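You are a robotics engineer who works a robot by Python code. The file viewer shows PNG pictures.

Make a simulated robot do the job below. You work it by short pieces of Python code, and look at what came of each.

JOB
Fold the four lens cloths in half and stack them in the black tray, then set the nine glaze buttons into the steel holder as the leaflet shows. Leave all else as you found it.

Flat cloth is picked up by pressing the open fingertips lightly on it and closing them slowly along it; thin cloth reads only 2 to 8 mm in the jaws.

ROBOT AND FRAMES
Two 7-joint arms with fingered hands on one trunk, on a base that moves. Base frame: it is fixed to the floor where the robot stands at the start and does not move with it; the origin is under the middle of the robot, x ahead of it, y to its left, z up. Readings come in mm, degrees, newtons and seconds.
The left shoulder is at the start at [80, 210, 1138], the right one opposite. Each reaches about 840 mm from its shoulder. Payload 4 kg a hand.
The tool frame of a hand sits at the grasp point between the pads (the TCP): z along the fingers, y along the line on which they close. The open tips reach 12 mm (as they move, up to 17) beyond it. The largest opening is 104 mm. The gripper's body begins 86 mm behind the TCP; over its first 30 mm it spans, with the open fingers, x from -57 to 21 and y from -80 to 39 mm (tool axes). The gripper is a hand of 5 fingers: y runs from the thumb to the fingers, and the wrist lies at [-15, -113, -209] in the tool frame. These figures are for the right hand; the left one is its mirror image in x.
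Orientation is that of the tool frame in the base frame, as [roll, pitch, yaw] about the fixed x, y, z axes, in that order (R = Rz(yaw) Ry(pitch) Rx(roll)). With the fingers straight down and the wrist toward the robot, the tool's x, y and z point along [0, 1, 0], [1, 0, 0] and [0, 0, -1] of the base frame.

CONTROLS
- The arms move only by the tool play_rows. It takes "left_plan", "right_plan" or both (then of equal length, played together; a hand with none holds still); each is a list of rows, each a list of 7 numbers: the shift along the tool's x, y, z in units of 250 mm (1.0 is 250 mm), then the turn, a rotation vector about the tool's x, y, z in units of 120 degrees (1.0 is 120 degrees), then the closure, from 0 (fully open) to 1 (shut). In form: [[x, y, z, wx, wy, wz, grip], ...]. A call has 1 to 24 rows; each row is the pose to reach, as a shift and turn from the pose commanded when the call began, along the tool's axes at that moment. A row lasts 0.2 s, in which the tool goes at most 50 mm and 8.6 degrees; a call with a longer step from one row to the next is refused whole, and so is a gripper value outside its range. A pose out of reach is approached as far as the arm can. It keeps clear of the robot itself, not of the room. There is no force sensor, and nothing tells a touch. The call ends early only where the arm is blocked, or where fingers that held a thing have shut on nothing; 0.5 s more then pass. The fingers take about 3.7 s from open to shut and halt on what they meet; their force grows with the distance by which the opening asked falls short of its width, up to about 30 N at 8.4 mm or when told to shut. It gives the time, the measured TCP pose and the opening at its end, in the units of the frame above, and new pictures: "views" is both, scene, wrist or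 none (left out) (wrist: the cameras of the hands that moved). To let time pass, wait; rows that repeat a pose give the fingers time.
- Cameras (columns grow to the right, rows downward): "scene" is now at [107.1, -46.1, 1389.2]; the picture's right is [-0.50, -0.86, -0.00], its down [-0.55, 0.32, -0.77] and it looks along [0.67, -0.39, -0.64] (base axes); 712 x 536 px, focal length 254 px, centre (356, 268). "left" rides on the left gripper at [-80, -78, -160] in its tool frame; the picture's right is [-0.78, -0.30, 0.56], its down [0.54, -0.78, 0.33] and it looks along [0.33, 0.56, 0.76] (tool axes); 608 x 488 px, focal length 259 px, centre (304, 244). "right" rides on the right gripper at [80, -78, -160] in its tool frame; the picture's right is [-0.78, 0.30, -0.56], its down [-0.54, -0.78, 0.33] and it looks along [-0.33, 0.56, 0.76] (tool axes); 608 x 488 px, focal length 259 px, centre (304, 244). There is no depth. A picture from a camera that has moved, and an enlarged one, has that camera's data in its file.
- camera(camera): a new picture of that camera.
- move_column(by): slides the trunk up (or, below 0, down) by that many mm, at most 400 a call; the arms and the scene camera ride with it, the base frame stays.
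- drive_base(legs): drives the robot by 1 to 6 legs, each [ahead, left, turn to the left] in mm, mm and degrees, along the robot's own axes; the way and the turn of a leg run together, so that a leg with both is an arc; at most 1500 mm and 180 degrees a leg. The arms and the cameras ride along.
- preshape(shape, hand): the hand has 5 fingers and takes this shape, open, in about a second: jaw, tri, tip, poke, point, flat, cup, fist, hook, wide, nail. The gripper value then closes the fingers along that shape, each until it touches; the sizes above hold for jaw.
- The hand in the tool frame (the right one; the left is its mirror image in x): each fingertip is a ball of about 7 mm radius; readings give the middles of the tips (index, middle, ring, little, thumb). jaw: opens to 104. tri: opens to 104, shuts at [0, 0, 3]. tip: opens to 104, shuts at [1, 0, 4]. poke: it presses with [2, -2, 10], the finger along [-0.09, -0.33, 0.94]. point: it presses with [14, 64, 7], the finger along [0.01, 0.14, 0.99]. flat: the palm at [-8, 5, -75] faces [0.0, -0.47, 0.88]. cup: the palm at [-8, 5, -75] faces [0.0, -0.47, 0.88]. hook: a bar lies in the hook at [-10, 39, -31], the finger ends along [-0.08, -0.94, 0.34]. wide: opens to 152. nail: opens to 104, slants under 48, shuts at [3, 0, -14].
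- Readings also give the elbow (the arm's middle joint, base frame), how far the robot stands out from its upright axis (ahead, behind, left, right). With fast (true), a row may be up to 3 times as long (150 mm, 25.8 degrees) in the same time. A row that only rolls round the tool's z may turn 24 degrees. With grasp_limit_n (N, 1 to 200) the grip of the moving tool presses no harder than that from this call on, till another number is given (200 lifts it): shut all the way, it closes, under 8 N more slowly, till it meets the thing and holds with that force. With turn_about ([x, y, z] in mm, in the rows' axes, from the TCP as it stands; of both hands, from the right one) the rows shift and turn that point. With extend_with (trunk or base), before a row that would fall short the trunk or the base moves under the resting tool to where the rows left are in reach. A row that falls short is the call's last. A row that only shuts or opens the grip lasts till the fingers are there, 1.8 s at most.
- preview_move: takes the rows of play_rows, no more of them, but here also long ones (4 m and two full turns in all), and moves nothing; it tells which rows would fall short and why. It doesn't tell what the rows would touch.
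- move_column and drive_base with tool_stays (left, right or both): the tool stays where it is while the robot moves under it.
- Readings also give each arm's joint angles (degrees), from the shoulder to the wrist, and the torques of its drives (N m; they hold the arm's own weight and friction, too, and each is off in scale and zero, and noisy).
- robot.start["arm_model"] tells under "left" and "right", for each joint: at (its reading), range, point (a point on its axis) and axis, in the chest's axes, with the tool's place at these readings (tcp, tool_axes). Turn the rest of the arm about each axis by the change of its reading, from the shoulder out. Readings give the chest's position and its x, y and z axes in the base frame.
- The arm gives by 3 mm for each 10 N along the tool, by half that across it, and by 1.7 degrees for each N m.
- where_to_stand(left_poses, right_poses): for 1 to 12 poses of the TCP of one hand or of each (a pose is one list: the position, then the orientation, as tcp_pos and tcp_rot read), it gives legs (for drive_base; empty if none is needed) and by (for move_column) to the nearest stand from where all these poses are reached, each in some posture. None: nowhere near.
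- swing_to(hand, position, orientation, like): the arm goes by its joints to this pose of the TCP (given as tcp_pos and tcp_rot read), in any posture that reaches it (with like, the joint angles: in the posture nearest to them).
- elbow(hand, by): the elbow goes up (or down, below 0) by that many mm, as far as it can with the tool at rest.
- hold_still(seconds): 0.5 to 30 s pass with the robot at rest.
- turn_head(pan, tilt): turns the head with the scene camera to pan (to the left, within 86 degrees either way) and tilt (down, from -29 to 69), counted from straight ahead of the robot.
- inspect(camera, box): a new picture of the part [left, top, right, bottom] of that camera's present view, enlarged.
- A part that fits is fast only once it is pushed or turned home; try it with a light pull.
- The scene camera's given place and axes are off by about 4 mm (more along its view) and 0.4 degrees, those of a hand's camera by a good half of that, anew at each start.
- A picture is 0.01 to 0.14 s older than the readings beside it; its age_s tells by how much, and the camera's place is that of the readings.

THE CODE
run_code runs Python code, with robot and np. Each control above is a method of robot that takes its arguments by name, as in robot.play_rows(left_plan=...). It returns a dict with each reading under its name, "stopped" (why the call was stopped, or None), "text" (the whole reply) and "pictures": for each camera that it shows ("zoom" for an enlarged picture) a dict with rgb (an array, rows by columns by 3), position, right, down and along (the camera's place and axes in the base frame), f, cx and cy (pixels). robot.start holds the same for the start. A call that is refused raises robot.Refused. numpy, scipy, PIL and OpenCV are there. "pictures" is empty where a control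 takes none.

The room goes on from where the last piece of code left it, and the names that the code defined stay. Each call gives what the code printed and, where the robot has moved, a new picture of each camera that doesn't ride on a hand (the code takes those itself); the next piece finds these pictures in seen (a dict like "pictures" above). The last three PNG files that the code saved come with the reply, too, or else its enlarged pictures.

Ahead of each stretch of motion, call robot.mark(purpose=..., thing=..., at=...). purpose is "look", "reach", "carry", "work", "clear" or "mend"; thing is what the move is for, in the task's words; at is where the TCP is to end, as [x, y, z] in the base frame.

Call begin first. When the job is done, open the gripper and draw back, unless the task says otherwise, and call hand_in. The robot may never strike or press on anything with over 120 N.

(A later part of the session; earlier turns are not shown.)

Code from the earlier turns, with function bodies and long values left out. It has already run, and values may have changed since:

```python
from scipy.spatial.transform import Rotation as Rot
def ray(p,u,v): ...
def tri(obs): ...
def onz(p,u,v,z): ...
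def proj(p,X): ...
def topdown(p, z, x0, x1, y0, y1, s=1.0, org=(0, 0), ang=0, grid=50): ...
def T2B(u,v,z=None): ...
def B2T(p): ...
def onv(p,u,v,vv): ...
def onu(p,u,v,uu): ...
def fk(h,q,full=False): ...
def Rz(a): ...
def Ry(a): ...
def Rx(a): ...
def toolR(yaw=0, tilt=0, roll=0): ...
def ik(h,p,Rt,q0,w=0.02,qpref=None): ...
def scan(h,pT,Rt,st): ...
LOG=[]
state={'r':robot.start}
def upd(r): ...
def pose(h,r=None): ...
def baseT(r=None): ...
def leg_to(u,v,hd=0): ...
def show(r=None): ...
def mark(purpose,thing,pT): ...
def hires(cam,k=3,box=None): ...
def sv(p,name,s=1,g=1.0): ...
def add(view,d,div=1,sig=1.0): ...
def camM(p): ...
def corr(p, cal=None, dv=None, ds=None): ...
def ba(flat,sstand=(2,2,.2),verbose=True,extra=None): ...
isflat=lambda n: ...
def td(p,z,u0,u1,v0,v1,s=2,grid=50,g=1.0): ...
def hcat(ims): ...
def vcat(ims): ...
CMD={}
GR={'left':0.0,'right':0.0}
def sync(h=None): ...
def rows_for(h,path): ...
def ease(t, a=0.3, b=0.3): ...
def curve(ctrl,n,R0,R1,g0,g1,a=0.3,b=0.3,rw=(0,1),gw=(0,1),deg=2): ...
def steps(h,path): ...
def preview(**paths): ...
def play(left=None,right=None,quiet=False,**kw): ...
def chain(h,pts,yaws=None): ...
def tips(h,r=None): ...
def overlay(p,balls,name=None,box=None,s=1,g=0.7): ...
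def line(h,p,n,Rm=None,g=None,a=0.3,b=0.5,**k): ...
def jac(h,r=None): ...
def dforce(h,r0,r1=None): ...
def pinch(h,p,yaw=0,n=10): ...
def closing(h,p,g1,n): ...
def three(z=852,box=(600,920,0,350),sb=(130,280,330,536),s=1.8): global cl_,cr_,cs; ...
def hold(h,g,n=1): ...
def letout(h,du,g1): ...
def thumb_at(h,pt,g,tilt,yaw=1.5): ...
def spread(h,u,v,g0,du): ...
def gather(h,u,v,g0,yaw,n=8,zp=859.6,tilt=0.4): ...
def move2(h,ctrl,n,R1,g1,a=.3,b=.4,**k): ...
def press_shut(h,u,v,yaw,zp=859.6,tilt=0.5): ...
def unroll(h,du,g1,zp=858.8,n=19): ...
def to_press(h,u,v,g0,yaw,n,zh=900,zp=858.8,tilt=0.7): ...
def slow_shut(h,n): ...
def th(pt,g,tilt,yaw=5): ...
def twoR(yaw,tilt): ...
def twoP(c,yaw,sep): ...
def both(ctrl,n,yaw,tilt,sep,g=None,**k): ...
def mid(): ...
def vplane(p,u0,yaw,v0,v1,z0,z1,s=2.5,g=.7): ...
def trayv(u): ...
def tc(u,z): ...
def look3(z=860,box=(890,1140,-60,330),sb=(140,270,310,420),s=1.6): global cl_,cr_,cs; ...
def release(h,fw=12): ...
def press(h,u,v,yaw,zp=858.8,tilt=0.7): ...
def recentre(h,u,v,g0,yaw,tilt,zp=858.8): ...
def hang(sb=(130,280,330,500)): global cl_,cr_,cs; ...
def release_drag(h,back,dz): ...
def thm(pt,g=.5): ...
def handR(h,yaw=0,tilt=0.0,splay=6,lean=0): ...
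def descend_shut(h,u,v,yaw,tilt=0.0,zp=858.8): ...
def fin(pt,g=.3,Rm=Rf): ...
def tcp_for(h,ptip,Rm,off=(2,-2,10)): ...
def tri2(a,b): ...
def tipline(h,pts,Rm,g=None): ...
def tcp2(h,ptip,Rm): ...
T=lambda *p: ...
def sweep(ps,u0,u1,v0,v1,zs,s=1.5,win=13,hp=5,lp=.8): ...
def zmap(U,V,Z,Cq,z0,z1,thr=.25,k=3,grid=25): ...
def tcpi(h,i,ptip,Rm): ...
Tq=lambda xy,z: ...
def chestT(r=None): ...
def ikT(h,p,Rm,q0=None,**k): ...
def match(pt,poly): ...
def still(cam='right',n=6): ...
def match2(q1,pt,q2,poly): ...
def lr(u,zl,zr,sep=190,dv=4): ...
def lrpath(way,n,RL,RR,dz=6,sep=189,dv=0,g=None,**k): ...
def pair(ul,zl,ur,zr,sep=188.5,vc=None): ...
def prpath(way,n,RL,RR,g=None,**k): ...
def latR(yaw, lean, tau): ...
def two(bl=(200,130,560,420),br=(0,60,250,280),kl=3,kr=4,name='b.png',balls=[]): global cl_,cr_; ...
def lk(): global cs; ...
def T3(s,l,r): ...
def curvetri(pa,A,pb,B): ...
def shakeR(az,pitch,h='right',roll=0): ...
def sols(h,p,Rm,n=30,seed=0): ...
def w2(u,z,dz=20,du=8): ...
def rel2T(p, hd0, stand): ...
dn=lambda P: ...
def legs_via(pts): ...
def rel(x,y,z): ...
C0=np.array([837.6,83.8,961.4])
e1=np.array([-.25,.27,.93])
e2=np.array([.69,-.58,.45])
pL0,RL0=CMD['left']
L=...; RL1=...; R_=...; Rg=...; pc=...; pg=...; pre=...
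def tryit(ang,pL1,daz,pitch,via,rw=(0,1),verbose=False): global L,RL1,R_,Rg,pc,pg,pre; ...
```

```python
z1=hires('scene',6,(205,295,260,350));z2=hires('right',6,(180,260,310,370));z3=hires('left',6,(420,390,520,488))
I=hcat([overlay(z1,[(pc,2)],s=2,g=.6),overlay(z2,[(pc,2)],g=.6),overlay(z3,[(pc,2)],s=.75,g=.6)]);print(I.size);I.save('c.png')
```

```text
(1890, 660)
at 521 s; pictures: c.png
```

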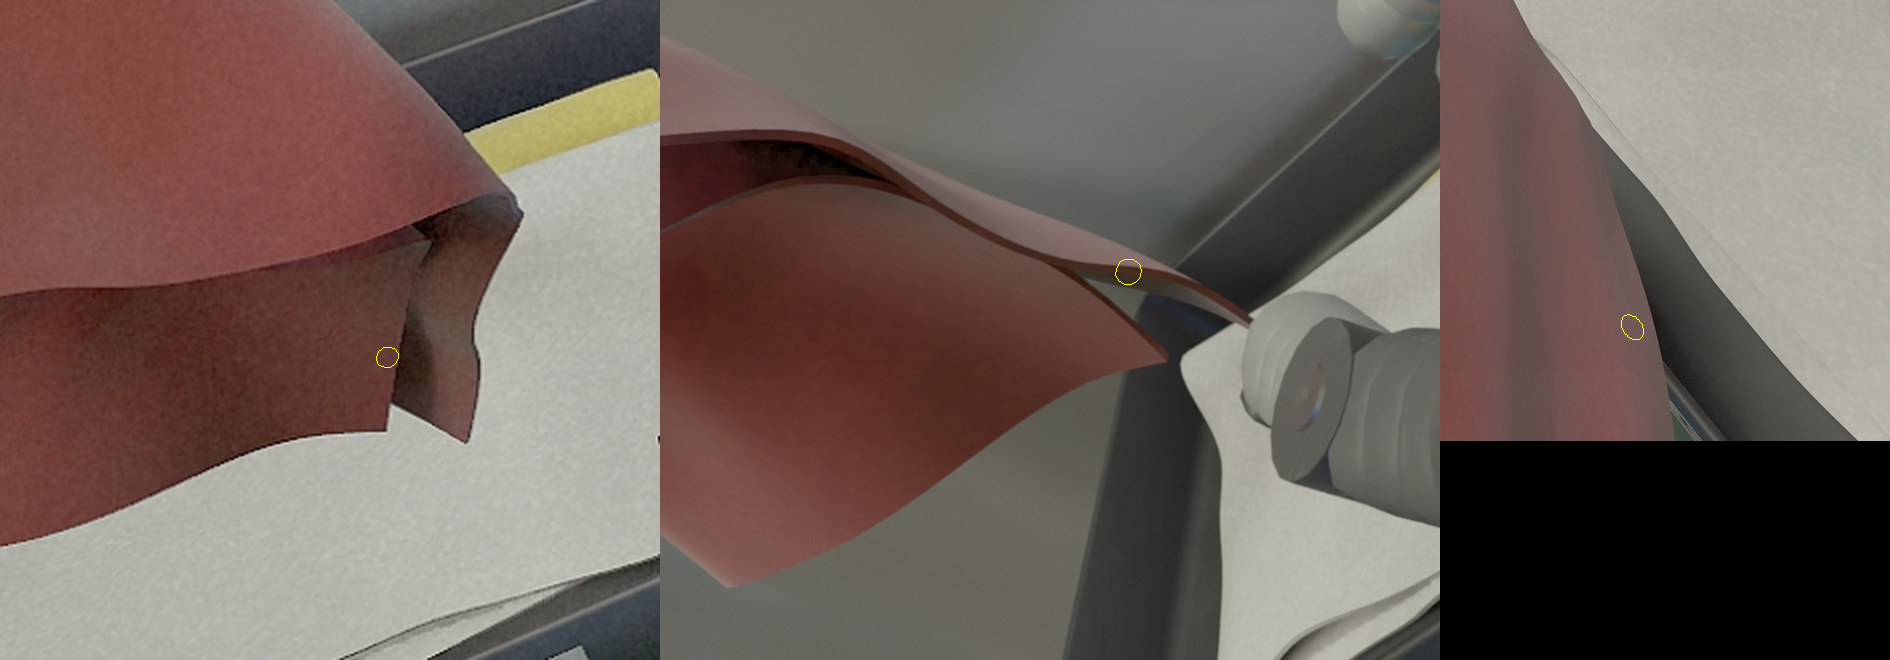

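```python
Z1,Z2=corr(z1),corr(z2)
print('FR',tri([(Z1,387/2,431/2),(Z2,1168-660,358)]))
print('NR',curvetri(Z1,[(467/2,443/2)],Z2,np.array([(1200,285),(1252,320),(1300,358),(1350,400)],float)-[660,0]))
for t in curvetri(Z1,np.array([(480,370),(474,335),(490,275),(520,215)])/2,Z2,np.array([(1290,352),(1252,320),(1190,282),(1140,268),(1060,260),(1000,238),(900,182),(830,140),(760,133)],float)-[660,0]): print('NRe1',t)
for t in curvetri(Z1,np.array([(392,390),(405,320),(428,245)])/2,Z2,np.array([(1168,358),(1110,300),(1050,262),(940,210),(860,183),(790,185),(700,215)],float)-[660,0]): print('FRe1',t)
for t in curvetri(Z1,np.array([(350,432),(290,440),(200,478)])/2,Z2,np.array([(1168,358),(1100,378),(1040,410),(960,468),(860,538),(735,587)],float)-[660,0]): print('FRe2',t)
print('NRe2',curvetri(Z1,[(420/2,417/2),(392/2,403/2)],Z2,np.array([(1260,328),(1240,325),(1150,295),(1090,277),(1000,240)],float)-[660,0]))
print(pc,CMD['right'][0],Rg)
```

```text
FR (array([905.3,  81.1, 986.5]), [0.1, 0.1])
NR [(array([908.1,  69.1, 972. ]), [0.1, 0.1])]
NRe1 (array([901.8,  60.8, 997.9]), [0.0, 0.0])
NRe1 (array([ 891.5,   58.2, 1018.7]), [0.0, 0.0])
NRe1 (array([ 883.4,   50.8, 1040.9]), [0.1, 0.1])
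NRe1 (array([ 872.2,   41.5, 1064. ]), [0.3, 0.3])
FRe1 (array([905.2,  77.1, 997.6]), [0.0, 0.0])
FRe1 (array([ 899.7,   69.1, 1020.7]), [0.0, 0.0])
FRe1 (array([ 881.7,   58.3, 1055.4]), [0.1, 0.1])
FRe2 (array([911.7,  88.3, 982.8]), [0.3, 0.3])
FRe2 (array([921.9, 100.3, 976.4]), [0.0, 0.0])
FRe2 (array([899.9, 112.9, 998.5]), [0.0, 0.0])
NRe2 [(array([913.7,  75.8, 978. ]), [0.1, 0.1]), (array([915.9,  79.7, 982.5]), [0.0, 0.0])]
[912.7  76.4 999. ] [ 883.     9.8 1000.3] [[ 0.   0.9  0.4]
 [ 0.  -0.4  0.9]
 [ 1.  -0.  -0. ]]
at 521 s; pictures: none, as the robot has not moved
```

```python
z1=hires('scene',6,(160,255,215,325));z2=hires('right',6,(0,260,120,370));z3=hires('left',6,(280,290,340,380))
I=hcat([overlay(z1,[],s=2,g=.6),overlay(z2,[],g=.6),overlay(z3,[],s=1.2,g=.6)]);print(I.size);I.save('c.png')
print(T3((337,376),(476,565),None),T3((337,376),None,(1083,527)),T3((333,338),(476,565),None),T3((383,408),None,(1083,527)))
```

```text
(1812, 840)
(array([ 838.5,  134.1, 1147.1]), [0.1, 0.1]) (array([ 869.8,  148.6, 1110.7]), [7.8, 7.8]) (array([ 843. ,  126.4, 1159.3]), [5.4, 5.4]) (array([ 855.3,  130.9, 1104.2]), [0.4, 0.4])
at 521 s; pictures: c.png
```

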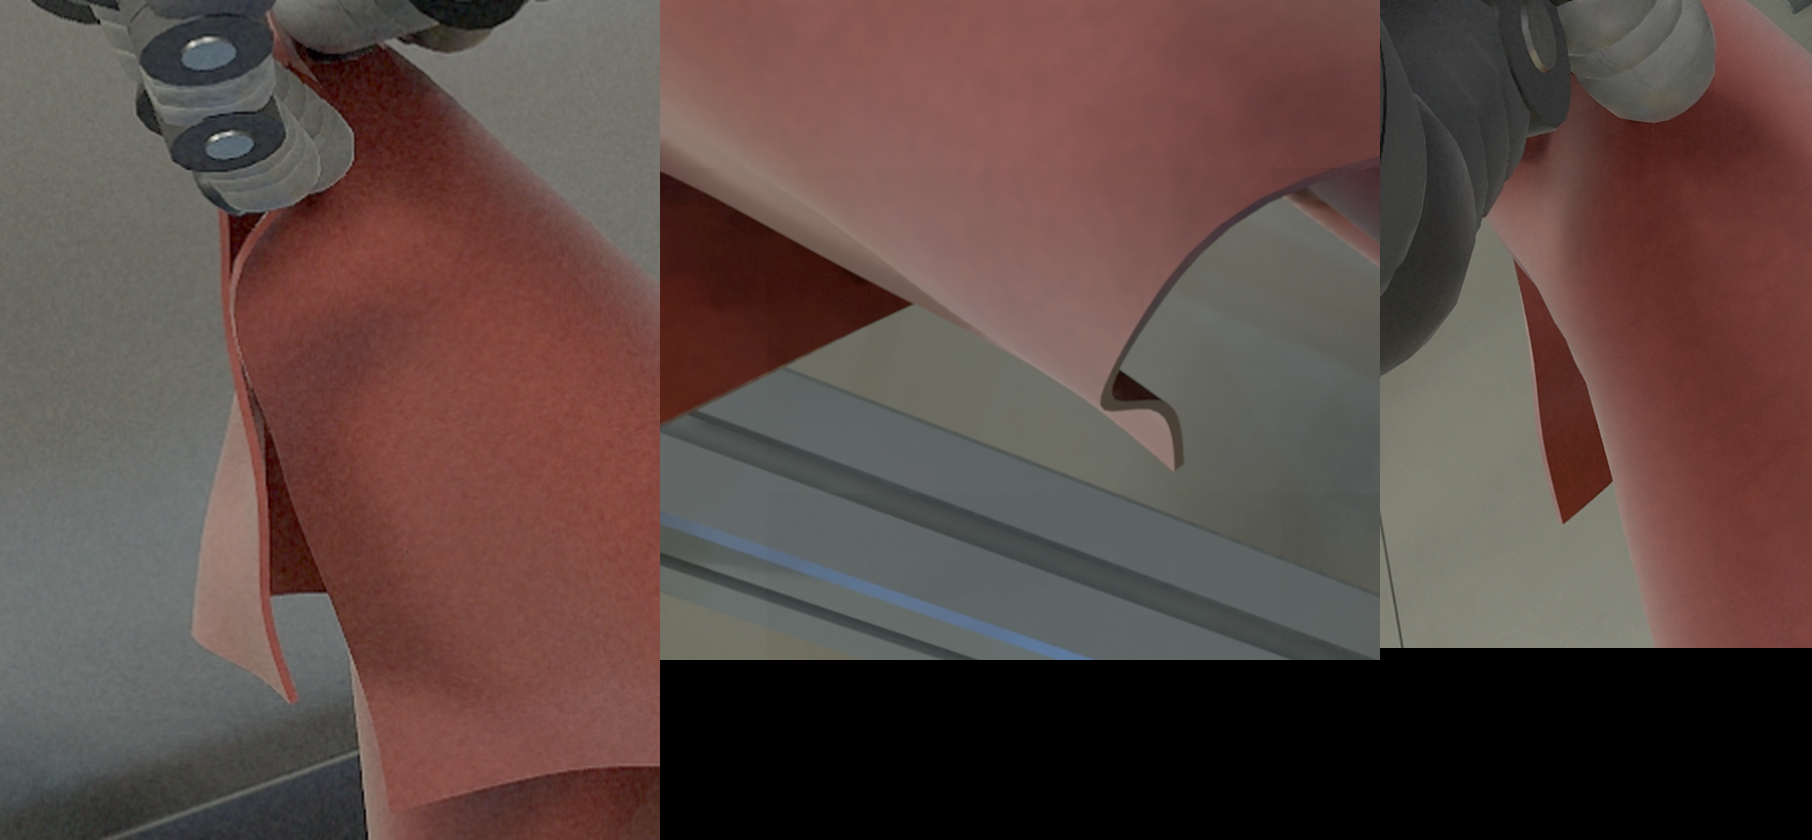

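```python
Z1,Z3=corr(z1),corr(z3)
f3=lambda P_:(np.array(P_,float)-[1380,0])/1.2
C0=tri([(Z1,294/2,702/2),(Z3,*f3([(1563,523)])[0])]);print(C0);C0=C0[0]
for t in curvetri(Z3,f3([(1585,505),(1612,482)]),Z1,np.array([(294,702),(265,678),(230,655),(192,635)])/2): print('e2',t,t[0]-C0)
for t in curvetri(Z3,f3([(1547,460),(1534,380),(1515,262)]),Z1,np.array([(294,702),(268,610),(264,520),(255,440),(232,340),(222,215)])/2): print('e1',t,t[0]-C0)
```

```text
(array([ 839. ,  133.3, 1147. ]), [0.7, 0.7])
e2 (array([ 842.1,  134.7, 1145.5]), [0.0, 0.0]) [ 3.1  1.4 -1.5]
e2 (array([ 846.5,  136.7, 1144.4]), [0.0, 0.0]) [ 7.5  3.4 -2.6]
e1 (array([ 842.1,  132.4, 1156.5]), [0.0, 0.0]) [ 3.1 -0.9  9.5]
e1 (array([ 847.7,  128.8, 1170.1]), [0.1, 0.1]) [ 8.7 -4.4 23.1]
e1 (array([ 855.4,  123.8, 1189.1]), [0.1, 0.1]) [16.4 -9.4 42.1]
at 521 s; pictures: none, as the robot has not moved
```

```python
pc=np.array([908.6,70.,991.]);pg=pc-3*Rg[:,2]
R_=curve([CMD['right'][0],pg-25*Rg[:,2],pg],8,Rg,Rg,GR['right'],.76,.3,.5)
r=preview(right=R_)
if 'every row' in r['text']:
    mark('reach','red lens cloth',pg)
    play(right=R_+[(pg,Rg,1)]*2)
    still('right',10)
    z1=hires('scene',6,(205,295,260,350));z2=hires('right',6,(190,230,320,350))
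    I=hcat([overlay(z1,[],s=2,g=.6),overlay(z2,[],g=.6)]);I.save('c.png')
```

```text
{'right': array([10.6,  0. ])} every row is in reach
right fingertips at the last pose, as now bent (base frame): [[887.0, -285.0, 997.0], [888.0, -286.0, 980.0], [885.0, -289.0, 964.0], [877.0, -301.0, 949.0], [854.0, -252.0, 991.0]]
STOPPED time_s: 525.8
left_tcp_pos: [852.0, -241.8, 1228.3]
left_tcp_rot: [141.5, 7.7, 137.3]
left_finger_gap: 7.0
left_shape: jaw
left_fingertips: [[-4.6, -7.6, -0.8], [10.9, 16.8, 2.1], [28.4, 2.4, 0.3], [43.1, 4.9, -11.6], [3.2, 6.2, -4.8]]
left_joint angles: [-62.8, 80.2, 41.6, 49.0, -125.5, -99.4, 73.1]
left_joint torques: [0.34, 19.57, -3.27, 4.14, -1.38, 0.64, 0.07]
left_elbow: [495.0, -196.0, 1174.0]
right_tcp_pos: [867.4, -272.2, 991.3]
right_tcp_rot: [179.9, -89.0, 44.3]
right_finger_gap: 0.0
right_shape: jaw
right_fingertips: [[7.3, 2.2, 3.9], [-11.2, 0.9, 4.7], [-27.3, -1.9, 0.4], [-43.0, 2.1, -12.5], [-1.0, -2.1, 1.0]]
right_joint angles: [51.3, 21.5, -83.8, 88.0, 122.3, 5.6, -11.7]
right_joint torques: [0.44, 3.63, 1.5, 6.55, -0.01, -0.32, -0.22]
right_elbow: [345.0, -408.0, 961.0]
right joints allow a turn about the tool's z of: [30.0, 0.0]
trunk travel left (down, up): [-615.0, 225.0]
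robot x, y, heading: [319.8, -73.5, -19.4]
stands out: [600.0, 270.0, 300.0, 380.0]
chest position: [325.3, -77.6, 1240.4]
chest axes: [[0.9431, -0.3324, -0.0024], [0.3324, 0.9431, 0.0012], [0.0018, -0.0019, 1.0]]
head pan, tilt: [-30.2, 39.4]
stopped in row 10 (right hand): the arm was blocked; the commanded pose is now the measured one
t 525.8 stopped stopped in row 10 (right hand): the arm was blocked; the commanded pose is now the measured one base [324.3  50.    2.3] chest z 1240.4
left [ 881.    90.4 1228.3] rot [ 16.7 -38.2  68.7] gap 7.0 elbow [ 532.4    0.9 1174. ] q [-62.8, 80.2, 41.6, 49.0, -125.5, -99.4, 73.1]
    tips [[-4.6, -7.6, -0.8], [10.9, 16.8, 2.1], [28.4, 2.4, 0.3], [43.1, 4.9, -11.6], [3.2, 6.2, -4.8]] tq [0.34, 19.57, -3.27, 4.14, -1.38, 0.64, 0.07]
right [906.6  67.8 991.3] rot [ 87.6 -18.7 -19. ] gap 0.0 elbow [ 471.4 -251.5  961. ] q [51.3, 21.5, -83.8, 88.0, 122.3, 5.6, -11.7]
    tips [[7.3, 2.2, 3.9], [-11.2, 0.9, 4.7], [-27.3, -1.9, 0.4], [-43.0, 2.1, -12.5], [-1.0, -2.1, 1.0]] tq [0.44, 3.63, 1.5, 6.55, -0.01, -0.32, -0.22]
right err [0. 0. 0.] [0. 0. 0.]
2976 3694 0
at 527 s; pictures: scene, c.png
```

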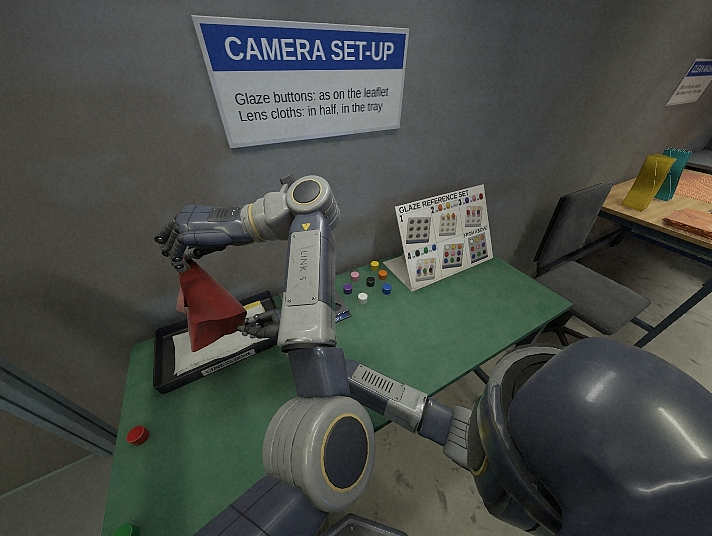

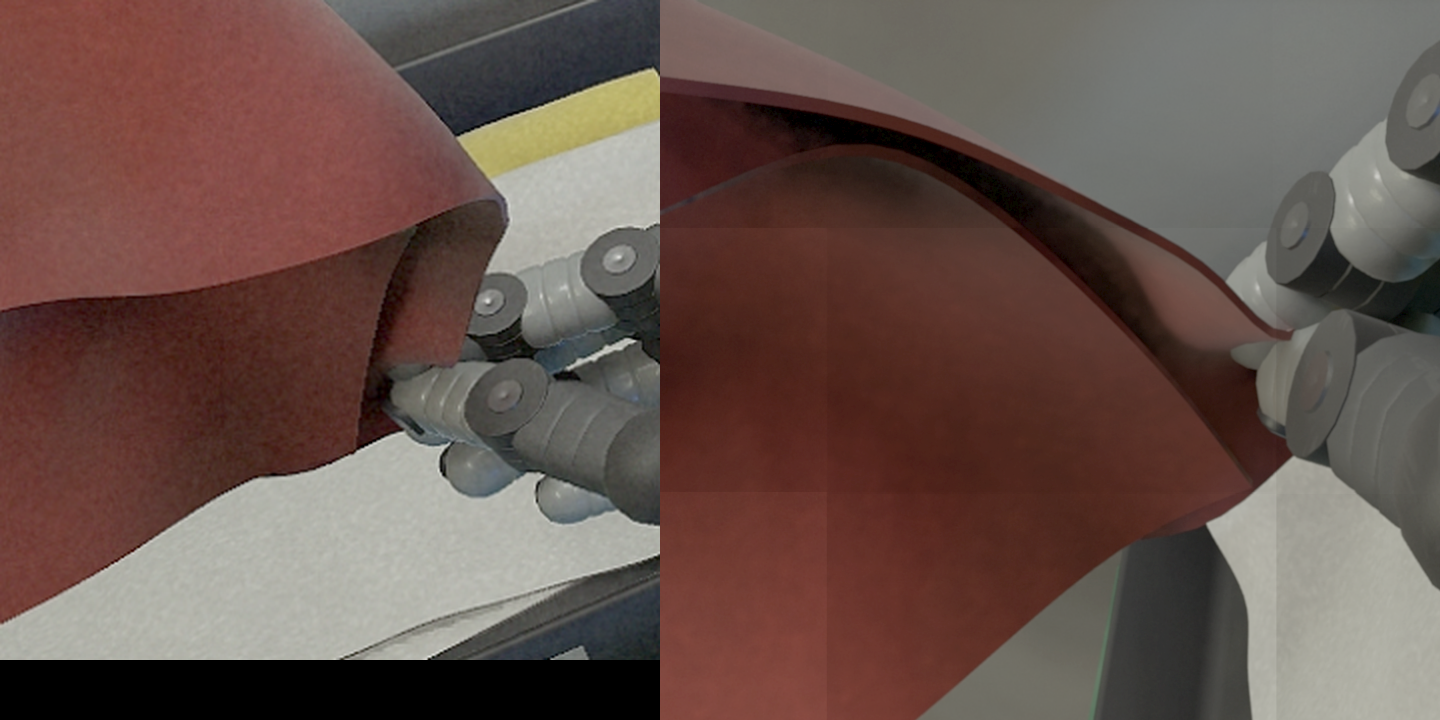

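```python
GR['right']=1
def tryswing(pR,RRn,pL,RLn,viaR,viaL,a=.45):
    global L,R_
    R_=curve([CMD['right'][0]]+viaR+[pR],24,CMD['right'][1],RRn,1,1,a,.3,rw=(0,.95))
    L=curve([CMD['left'][0]]+viaL+[pL],20,CMD['left'][1],RLn,1,1,.25,.35,rw=(0,.9));L+=[L[-1]]*4
    r=preview(left=L,right=R_);print(max(round(np.linalg.norm(x[0]-y[0])) for x,y in zip(L,R_)));return 'every row' in r['text']
ok=tryswing((868,40,1220),toolR(27,40,15),(858,200,1150),toolR(-30,40,-10),[(880,10,1030),(870,0,1140)],[(868,140,1215)])
```

```text
{'left': array([8.6, 7. ]), 'right': array([14.4,  4.2])} right hand would fall short: row 17, 18, 19, 20, 21, 22, 23, 24 (row 17: the arm would meet the robot's body; short by 13.0 mm and 4.0 degrees; the last pose is in reach with the trunk moved by -100.0 mm; with extend_with the robot looks for a place from which the rows are in reach)
left fingertips at the last pose, as now bent (base frame): [[863.0, -130.0, 1147.0], [889.0, -137.0, 1158.0], [896.0, -118.0, 1147.0], [906.0, -104.0, 1157.0], [875.0, -129.0, 1157.0]]
right fingertips at the last pose, as now bent (base frame): [[824.0, -275.0, 1220.0], [828.0, -292.0, 1215.0], [828.0, -309.0, 1214.0], [827.0, -328.0, 1222.0], [821.0, -284.0, 1218.0]]
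238
at 527 s; pictures: scene
```

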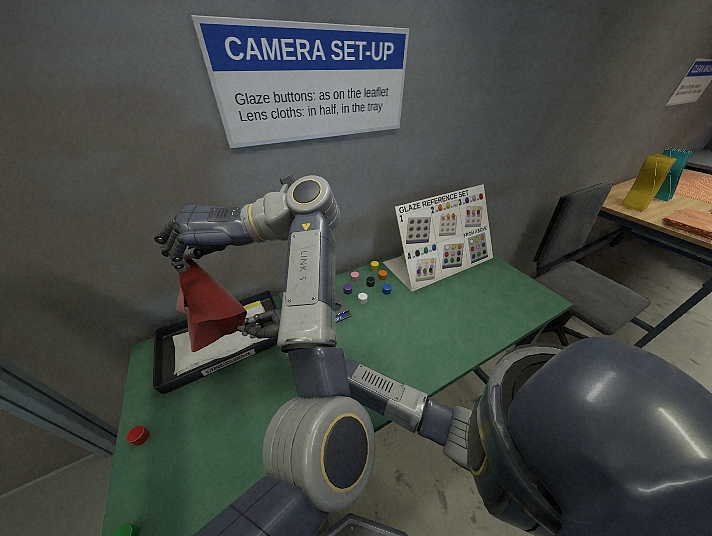

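```python
show()
```

```text
t 525.8 stopped stopped in row 10 (right hand): the arm was blocked; the commanded pose is now the measured one base [324.3  50.    2.3] chest z 1240.4
left [ 881.    90.4 1228.3] rot [ 16.7 -38.2  68.7] gap 7.0 elbow [ 532.4    0.9 1174. ] q [-62.8, 80.2, 41.6, 49.0, -125.5, -99.4, 73.1]
    tips [[-4.6, -7.6, -0.8], [10.9, 16.8, 2.1], [28.4, 2.4, 0.3], [43.1, 4.9, -11.6], [3.2, 6.2, -4.8]] tq [0.34, 19.57, -3.27, 4.14, -1.38, 0.64, 0.07]
right [906.6  67.8 991.3] rot [ 87.6 -18.7 -19. ] gap 0.0 elbow [ 471.4 -251.5  961. ] q [51.3, 21.5, -83.8, 88.0, 122.3, 5.6, -11.7]
    tips [[7.3, 2.2, 3.9], [-11.2, 0.9, 4.7], [-27.3, -1.9, 0.4], [-43.0, 2.1, -12.5], [-1.0, -2.1, 1.0]] tq [0.44, 3.63, 1.5, 6.55, -0.01, -0.32, -0.22]
at 527 s; pictures: none, as the robot has not moved
```

```python
s_=hires('scene',2)
sv(s_,'a.png',g=.8)
two(None,None,2,2)
print(CMD, GR)
```

```text
{'left': (array([ 881. ,   90.4, 1228.3]), array([[-0.9,  0.2,  0.3],
       [ 0.4,  0.8,  0.5],
       [-0.1,  0.6, -0.8]])), 'right': (array([906.6,  67.8, 991.3]), array([[ 0. ,  0.9,  0.4],
       [ 0. , -0.4,  0.9],
       [ 1. ,  0. , -0. ]]))} {'left': np.float64(1.0), 'right': 1}
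at 527 s; pictures: a.png, b.png
```

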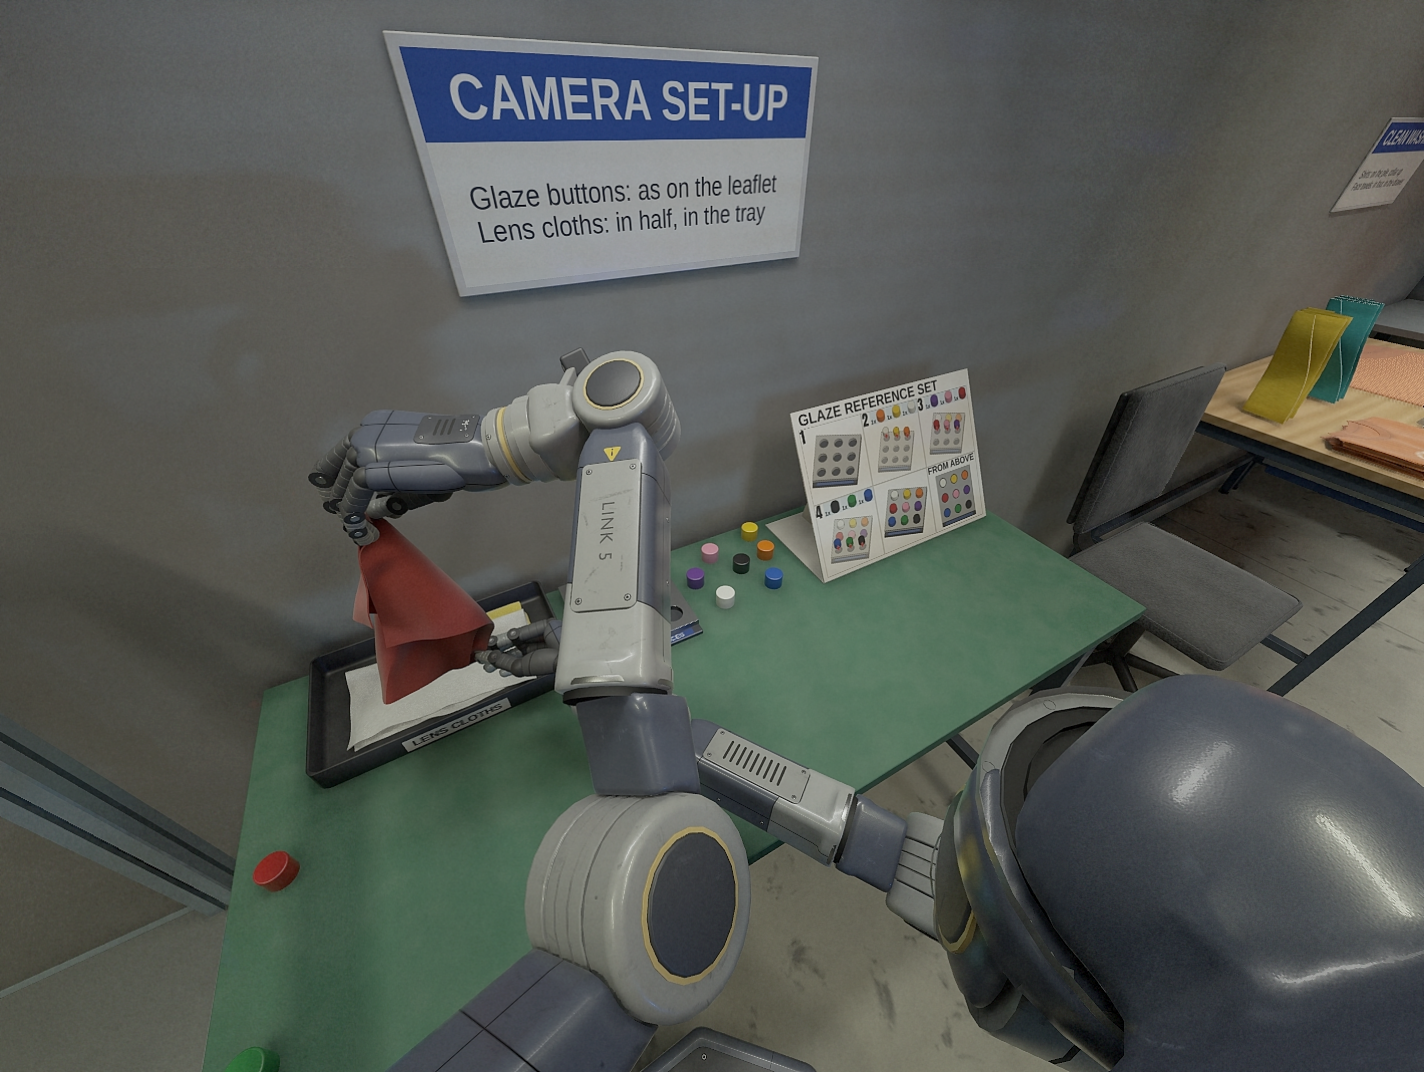

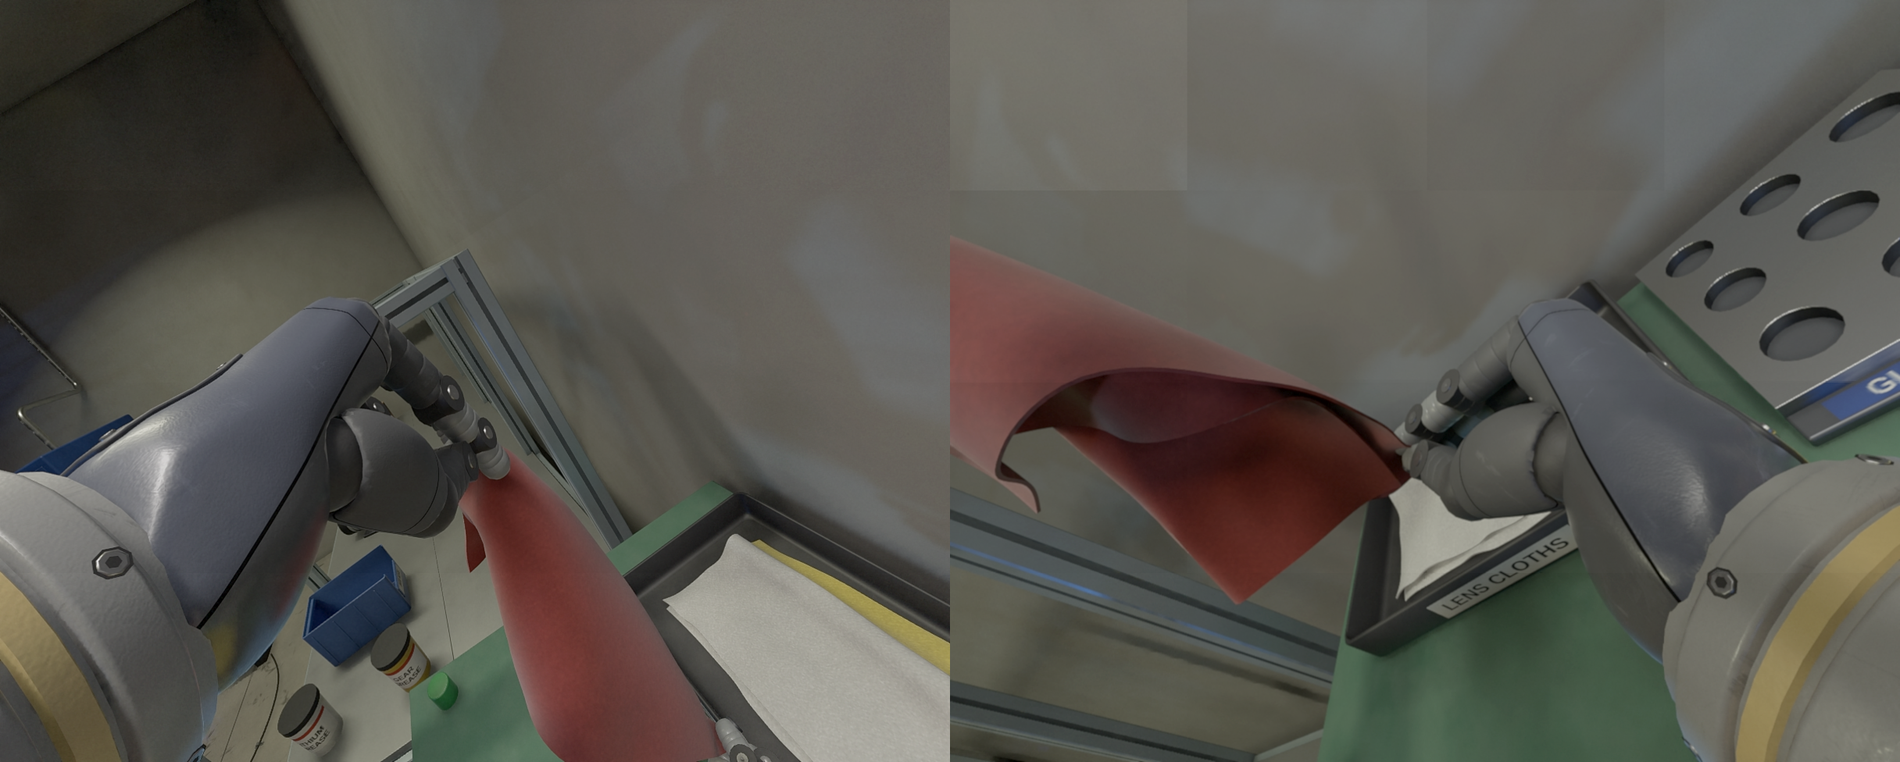

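```python
print(LOG[-1].keys())
last=None
for r in LOG:
    try:
        p=B2T(np.array(r['right_tcp_pos'])); 
    except Exception as e: continue
    if p[2]>1130:
        s=(np.round(p).tolist(),np.round(r['right_joint angles']).tolist(),np.round(B2T(np.array(r['left_tcp_pos']))).tolist(),np.round(r['left_joint angles']).tolist())
        if s!=last: print(r.get('time'),s)
        last=s
for R in [toolR(27,40,15),toolR(27,55,15),toolR(35,60,0)]:
    print([ (np.round(q).tolist(),np.round(e).tolist(),round(m)) for q,e,m in sols('right',(868,40,1220),R)][:5])
```

```text
dict_keys(['stopped', 'time_s', 'left_tcp_pos', 'left_tcp_rot', 'left_finger_gap', 'left_shape', 'left_fingertips', 'left_joint angles', 'left_joint torques', 'left_elbow', 'right_tcp_pos', 'right_tcp_rot', 'right_finger_gap', 'right_shape', 'right_fingertips', 'right_joint angles', 'right_joint torques', 'right_elbow', "right joints allow a turn about the tool's z of", 'trunk travel left (down, up)', 'robot x, y, heading', 'stands out', 'chest position', 'chest axes', 'head pan, tilt', 'stopped in row 10 (right hand)'])
None ([464.0, -323.0, 1156.0], [92.0, 66.0, -29.0, 107.0, 78.0, -115.0, -6.0], [435.0, 170.0, 1143.0], [-54.0, 62.0, 23.0, 100.0, -47.0, -115.0, -0.0])
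None ([673.0, -407.0, 1156.0], [92.0, 66.0, -29.0, 107.0, 78.0, -115.0, -6.0], [809.0, 67.0, 1144.0], [-54.0, 62.0, 23.0, 100.0, -47.0, -115.0, -0.0])
None ([673.0, -407.0, 1157.0], [92.0, 66.0, -29.0, 107.0, 78.0, -115.0, -6.0], [809.0, 67.0, 1144.0], [-54.0, 62.0, 23.0, 100.0, -47.0, -115.0, -0.0])
None ([810.0, 45.0, 1190.0], [33.0, 68.0, -80.0, 132.0, -4.0, -80.0, 70.0], [800.0, 190.0, 951.0], [-31.0, 78.0, 122.0, 102.0, -20.0, -107.0, -70.0])
None ([868.0, 67.0, 1199.0], [38.0, 57.0, -53.0, 101.0, 84.0, -45.0, -18.0], [800.0, 190.0, 951.0], [-31.0, 78.0, 122.0, 102.0, -20.0, -107.0, -70.0])
None ([868.0, 67.0, 1199.0], [38.0, 57.0, -53.0, 101.0, 84.0, -45.0, -19.0], [800.0, 189.0, 951.0], [-38.0, 64.0, 113.0, 102.0, -2.0, -110.0, -54.0])
None ([868.0, 66.0, 1199.0], [38.0, 57.0, -53.0, 101.0, 84.0, -45.0, -18.0], [797.0, 71.0, 944.0], [-54.0, 64.0, 128.0, 95.0, 16.0, -104.0, -49.0])
None ([868.0, 66.0, 1199.0], [38.0, 57.0, -53.0, 101.0, 84.0, -45.0, -19.0], [796.0, 71.0, 961.0], [-56.0, 64.0, 126.0, 98.0, 17.0, -104.0, -46.0])
None ([872.0, 49.0, 1216.0], [46.0, 86.0, -74.0, 113.0, 45.0, -40.0, 58.0], [866.0, 170.0, 1140.0], [-50.0, 74.0, 70.0, 113.0, -13.0, -105.0, -99.0])
None ([872.0, 50.0, 1215.0], [47.0, 86.0, -74.0, 113.0, 45.0, -40.0, 58.0], [835.0, 214.0, 1040.0], [-9.0, 100.0, 136.0, 95.0, -46.0, -115.0, -136.0])
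None ([872.0, 49.0, 1215.0], [47.0, 86.0, -74.0, 113.0, 45.0, -40.0, 58.0], [806.0, 163.0, 1056.0], [-72.0, 75.0, 117.0, 129.0, 12.0, -78.0, -22.0])
None ([872.0, 49.0, 1215.0], [47.0, 86.0, -74.0, 113.0, 45.0, -40.0, 58.0], [831.0, 134.0, 1039.0], [-75.0, 76.0, 118.0, 122.0, 13.0, -68.0, -24.0])
[([46.0, 77.0, -66.0, 113.0, 49.0, -46.0, 45.0], [614.0, -370.0, 1163.0], 34), ([45.0, 75.0, -65.0, 113.0, 49.0, -47.0, 43.0], [615.0, -366.0, 1156.0], 34), ([36.0, 61.0, -51.0, 113.0, 46.0, -59.0, 30.0], [622.0, -312.0, 1085.0], 34), ([36.0, 61.0, -50.0, 113.0, 46.0, -60.0, 29.0], [622.0, -310.0, 1083.0], 34), ([28.0, 55.0, -40.0, 113.0, 44.0, -66.0, 22.0], [623.0, -271.0, 1054.0], 34)]
[([50.0, 64.0, -72.0, 117.0, 27.0, -31.0, 48.0], [583.0, -366.0, 1103.0], 30), ([44.0, 53.0, -62.0, 117.0, 35.0, -38.0, 30.0], [578.0, -325.0, 1051.0], 30), ([38.0, 45.0, -52.0, 117.0, 38.0, -43.0, 19.0], [574.0, -287.0, 1020.0], 30), ([53.0, 80.0, -84.0, 117.0, 8.0, -26.0, 81.0], [586.0, -399.0, 1186.0], 30), ([29.0, 39.0, -40.0, 117.0, 39.0, -48.0, 9.0], [569.0, -246.0, 997.0], 30)]
[([39.0, 44.0, -58.0, 119.0, 22.0, -39.0, 22.0], [566.0, -289.0, 1016.0], 28), ([37.0, 41.0, -55.0, 119.0, 24.0, -40.0, 18.0], [564.0, -279.0, 1008.0], 28), ([47.0, 56.0, -71.0, 119.0, 13.0, -35.0, 43.0], [578.0, -341.0, 1066.0], 28), ([20.0, 32.0, -33.0, 119.0, 29.0, -46.0, -1.0], [550.0, -211.0, 976.0], 28), ([51.0, 70.0, -82.0, 119.0, -1.0, -33.0, 70.0], [589.0, -380.0, 1137.0], 28)]
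at 527 s; pictures: none, as the robot has not moved
```

```python
print(state['r']['trunk travel left (down, up)'])
ok=tryswing((868,40,1220),toolR(27,40,15),(858,200,1150),toolR(-30,40,-10),[(880,10,1030),(870,0,1140)],[(868,140,1215)])
def simq(h,path,q0=None):
    q=np.array(state['r'][h+'_joint angles']) if q0 is None else q0;out=[]
    for p,R,g in path:
        q,e,pts=ikT(h,p,R,q0=q);out.append((q.copy(),e,pts))
    return out
for i,(a,b) in enumerate(zip(simq('left',L),simq('right',R_))):
    if i%3==2: print(i+1,np.round(a[0]),np.round(a[2][3]),np.round(a[2][5]),'|',np.round(b[0]),np.round(b[2][3]),np.round(b[2][5]))
```

```text
[-615.0, 225.0]
{'left': array([8.6, 7. ]), 'right': array([14.4,  4.2])} right hand would fall short: row 17, 18, 19, 20, 21, 22, 23, 24 (row 17: the arm would meet the robot's body; short by 13.0 mm and 4.0 degrees; the last pose is in reach with the trunk moved by -100.0 mm; with extend_with the robot looks for a place from which the rows are in reach)
left fingertips at the last pose, as now bent (base frame): [[863.0, -130.0, 1147.0], [889.0, -137.0, 1158.0], [896.0, -118.0, 1147.0], [906.0, -104.0, 1157.0], [875.0, -129.0, 1157.0]]
right fingertips at the last pose, as now bent (base frame): [[824.0, -275.0, 1220.0], [828.0, -292.0, 1215.0], [828.0, -309.0, 1214.0], [827.0, -328.0, 1222.0], [821.0, -284.0, 1218.0]]
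238
3 [ -69.   73.   43.   67. -120.  -85.   62.] [ 499.   -3. 1141.] [ 736.  -67. 1314.] | [ 56.  28. -91.  91. 125.   7. -13.] [ 483. -282.  976.] [716. -93. 992.]
6 [ -78.   66.   48.   94. -101.  -63.   39.] [ 453.    0. 1105.] [ 680.   15. 1302.] | [  61.   41. -100.   96.  129.   11.  -16.] [ 505. -337. 1017.] [ 714. -121. 1021.]
9 [-78.  61.  55. 114. -62. -55.   1.] [ 450.   11. 1084.] [ 648.  111. 1286.] | [  62.   57. -106.  103.  135.   15.  -20.] [ 528. -388. 1084.] [ 710. -149. 1065.]
12 [-63.  56.  58. 123. -18. -73. -29.] [ 504.   44. 1063.] [ 646.  211. 1269.] | [  61.   75. -107.  109.  143.   19.  -23.] [ 553. -415. 1171.] [ 708. -163. 1121.]
15 [-45.  57.  64. 118.  10. -96. -47.] [ 572.   83. 1071.] [ 672.  303. 1250.] | [  58.   94. -107.  113.  152.   22.  -25.] [ 572. -413. 1265.] [ 709. -160. 1179.]
18 [ -35.   59.   66.  111.   20. -107.  -54.] [ 603.  112. 1078.] [ 696.  350. 1237.] | [  54.  111. -106.  114.  160.   22.  -27.] [ 574. -386. 1355.] [ 709. -145. 1236.]
21 [ -35.   58.   67.  111.   21. -107.  -54.] [ 603.  114. 1076.] [ 695.  353. 1233.] | [  52.  124. -105.  113.  164.   19.  -27.] [ 563. -355. 1413.] [ 710. -129. 1279.]
24 [ -35.   58.   67.  111.   21. -107.  -54.] [ 603.  114. 1076.] [ 695.  353. 1233.] | [  52.  124. -102.  112.  164.   17.  -29.] [ 562. -357. 1412.] [ 713. -127. 1290.]
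at 527 s; pictures: scene
```

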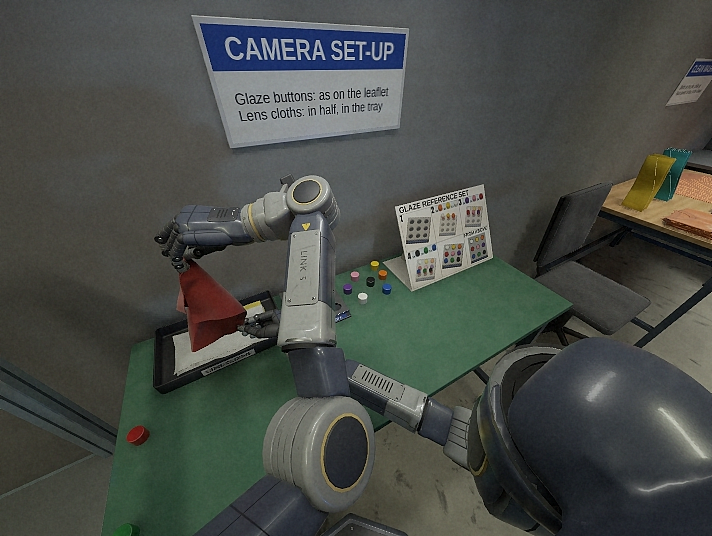

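```python
def fkT(h,q):
    c,C=chestT();t,Rm,pts,_=fk(h,q,True);return C@t+c,C@Rm,pts@C.T+c
qa=np.array(state['r']['right_joint angles'])
print(fkT('right',qa)[:2])
qb,e,pts=ikT('right',(868,40,1220),toolR(27,45,15),q0=np.array([40,62,-56,112,55,-50,25.]));print(qb,e)
for s in np.linspace(0,1,9):
    p,Rm,pts=fkT('right',qa+(qb-qa)*s);print(round(s,2),np.round(p),np.round(Rm[:,2],2),np.round(Rm[:,1],2),np.round(pts[3]))
```

```text
(array([904.6,  70. , 992.8]), array([[ 0. ,  0.9,  0.4],
       [ 0. , -0.4,  0.9],
       [ 1. ,  0. , -0. ]]))
[ 39.5  59.3 -55.2 114.6  43.  -51.7  30.6] 0.005382380401528307
0.0 [905.  70. 993.] [ 0.4  0.9 -0. ] [ 0.9 -0.4  0. ] [ 473. -251.  961.]
0.12 [ 898.   76. 1047.] [ 0.3  0.9 -0. ] [ 0.9 -0.3  0.2] [ 490. -265.  970.]
0.25 [ 884.   84. 1088.] [ 0.2  1.  -0.1] [ 0.9 -0.2  0.4] [ 507. -278.  981.]
0.38 [ 869.   90. 1117.] [ 0.1  1.  -0.2] [ 0.9 -0.   0.5] [ 525. -290.  993.]
0.5 [ 858.   92. 1137.] [ 0.1  0.9 -0.3] [0.8 0.1 0.6] [ 542. -299. 1008.]
0.62 [ 852.   89. 1152.] [ 0.2  0.9 -0.5] [0.8 0.2 0.6] [ 559. -308. 1023.]
0.75 [ 853.   78. 1168.] [ 0.2  0.8 -0.6] [0.7 0.3 0.7] [ 576. -314. 1040.]
0.88 [ 860.   62. 1189.] [ 0.3  0.7 -0.7] [0.7 0.3 0.7] [ 592. -319. 1058.]
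1.0 [ 868.   40. 1220.] [ 0.5  0.5 -0.7] [0.6 0.3 0.7] [ 608. -322. 1077.]
at 527 s; pictures: none, as the robot has not moved
```

```python
def jpath(h,qb,pb,Rb,ctrl,n,g0,g1,a=.3,b=.3,rw=(0,1)):
    qa=np.array(state['r'][h+'_joint angles']);C0=curve([CMD[h][0]]+ctrl+[pb],n,CMD[h][1],Rb,g0,g1,a,b)
    _,Ra,_=fkT(h,qa);_,Re,_=fkT(h,qb);e0=Rot.from_matrix(CMD[h][1]@Ra.T).as_rotvec();e1=Rot.from_matrix(Rb@Re.T).as_rotvec()
    out=[]
    for i,(p,_,g) in enumerate(C0):
        s=float(ease(np.clip(((i+1)/n-rw[0])/(rw[1]-rw[0]),0,1),.25,.25))
        _,Rm,_=fkT(h,qa+(qb-qa)*s)
        out.append((p,Rot.from_rotvec(e0*(1-s)+e1*s).as_matrix()@Rm,g))
    return out
R_=jpath('right',qb,np.array([868,40,1220.]),toolR(27,45,15),[(885,45,1040),(865,25,1140)],24,1,1,.45,.3,rw=(0,.95))
L=curve([CMD['left'][0],(868,140,1215),(858,200,1150)],20,CMD['left'][1],toolR(-30,40,-10),1,1,.25,.35,rw=(0,.9));L+=[L[-1]]*4
preview(left=L,right=R_)
print([round(np.linalg.norm(x[0]-y[0])) for x,y in zip(L,R_)])
for i,(a,b) in enumerate(zip(simq('left',L),simq('right',R_))):
    if i%3==2: print(i+1,np.round(L[i][0]),np.round(a[2][5]),'|',np.round(R_[i][0]),np.round(b[0]),np.round(b[2][3]),np.round(b[2][5]))
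```

```text
{'left': array([8.6, 7. ]), 'right': array([13.1,  5.2])} every row is in reach
left fingertips at the last pose, as now bent (base frame): [[863.0, -130.0, 1147.0], [889.0, -137.0, 1158.0], [896.0, -118.0, 1147.0], [906.0, -104.0, 1157.0], [875.0, -129.0, 1157.0]]
right fingertips at the last pose, as now bent (base frame): [[824.0, -275.0, 1220.0], [829.0, -292.0, 1215.0], [828.0, -309.0, 1214.0], [827.0, -328.0, 1222.0], [821.0, -284.0, 1218.0]]
[237, 233, 227, 219, 211, 202, 193, 185, 176, 169, 163, 159, 157, 156, 157, 159, 161, 165, 168, 171, 172, 173, 174, 175]
3 [ 878.  103. 1224.] [ 736.  -67. 1314.] | [ 902.   63. 1002.] [ 50.  16. -73.  87. 120.  -8. -20.] [ 456. -228.  951.] [725. -95. 978.]
6 [ 873.  125. 1214.] [ 680.   15. 1302.] | [ 893.   54. 1025.] [ 50.  19. -68.  86. 121. -22. -29.] [ 465. -237.  955.] [ 744. -129.  991.]
9 [ 868.  146. 1200.] [ 648.  111. 1286.] | [ 883.   43. 1057.] [ 53.  28. -70.  89. 117. -28. -28.] [ 488. -273.  973.] [ 760. -160. 1034.]
12 [ 864.  165. 1184.] [ 646.  211. 1269.] | [ 874.   34. 1095.] [ 55.  40. -73.  95. 109. -29. -20.] [ 516. -320. 1008.] [ 765. -178. 1097.]
15 [ 861.  184. 1167.] [ 672.  303. 1250.] | [ 869.   31. 1133.] [ 56.  55. -77. 102.  96. -25.  -4.] [ 545. -366. 1067.] [ 757. -177. 1166.]
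18 [ 859.  197. 1154.] [ 696.  350. 1237.] | [ 867.   33. 1173.] [ 53.  63. -72. 109.  67. -31.  22.] [ 570. -374. 1100.] [ 734. -157. 1228.]
21 [ 858.  200. 1150.] [ 695.  353. 1233.] | [ 868.   37. 1205.] [ 47.  65. -66. 114.  47. -42.  36.] [ 595. -359. 1108.] [ 709. -130. 1266.]
24 [ 858.  200. 1150.] [ 695.  353. 1233.] | [ 868.   40. 1220.] [ 45.  67. -63. 115.  43. -45.  39.] [ 606. -354. 1116.] [ 703. -121. 1280.]
at 527 s; pictures: scene
```

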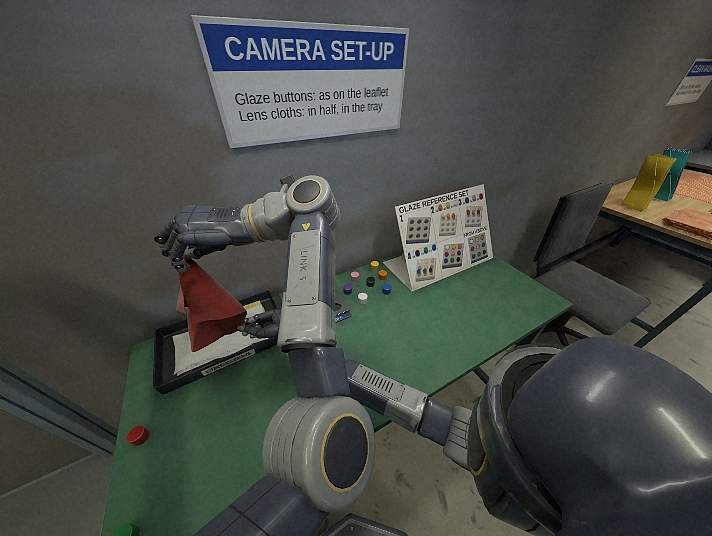

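```python
mark('work','red lens cloth: raise the held corner',(868,40,1220))
play(left=L,right=R_)
hang()
```

```text
t 532.1 stopped None base [324.3  50.    2.3] chest z 1239.5
left [ 857.7  200.1 1150.4] rot [-19.8 -36.5 -32.1] gap 7.0 elbow [ 608.3   96.8 1102. ] q [-36.6, 63.8, 71.8, 111.3, 15.2, -109.8, -60.0]
    tips [[-4.6, -7.6, -0.8], [12.1, 16.3, 1.9], [28.4, 2.4, 0.3], [43.1, 4.9, -11.6], [4.0, 6.3, -5.4]] tq [0.35, 13.68, -3.26, 2.84, 1.44, 0.58, 0.08]
right [ 868.3   40.3 1220.1] rot [ 24.6 -40.6  31.4] gap 0.0 elbow [ 607.2 -354.6 1118. ] q [44.6, 67.8, -63.5, 114.9, 43.0, -45.7, 40.2]
    tips [[7.4, 3.6, 4.4], [-10.7, 1.8, 4.9], [-27.3, -1.9, 0.4], [-43.0, 2.1, -12.5], [-0.5, 1.5, 1.4]] tq [0.04, 8.35, 3.64, 1.27, -0.29, 1.0, -0.15]
left err [-0.3  0.1  0.4] [ 0.1 -0.   0.1]
right err [0.3 0.3 0.1] [-0.   0.1  0.1]
at 534 s; pictures: scene, a.png, b.png
```

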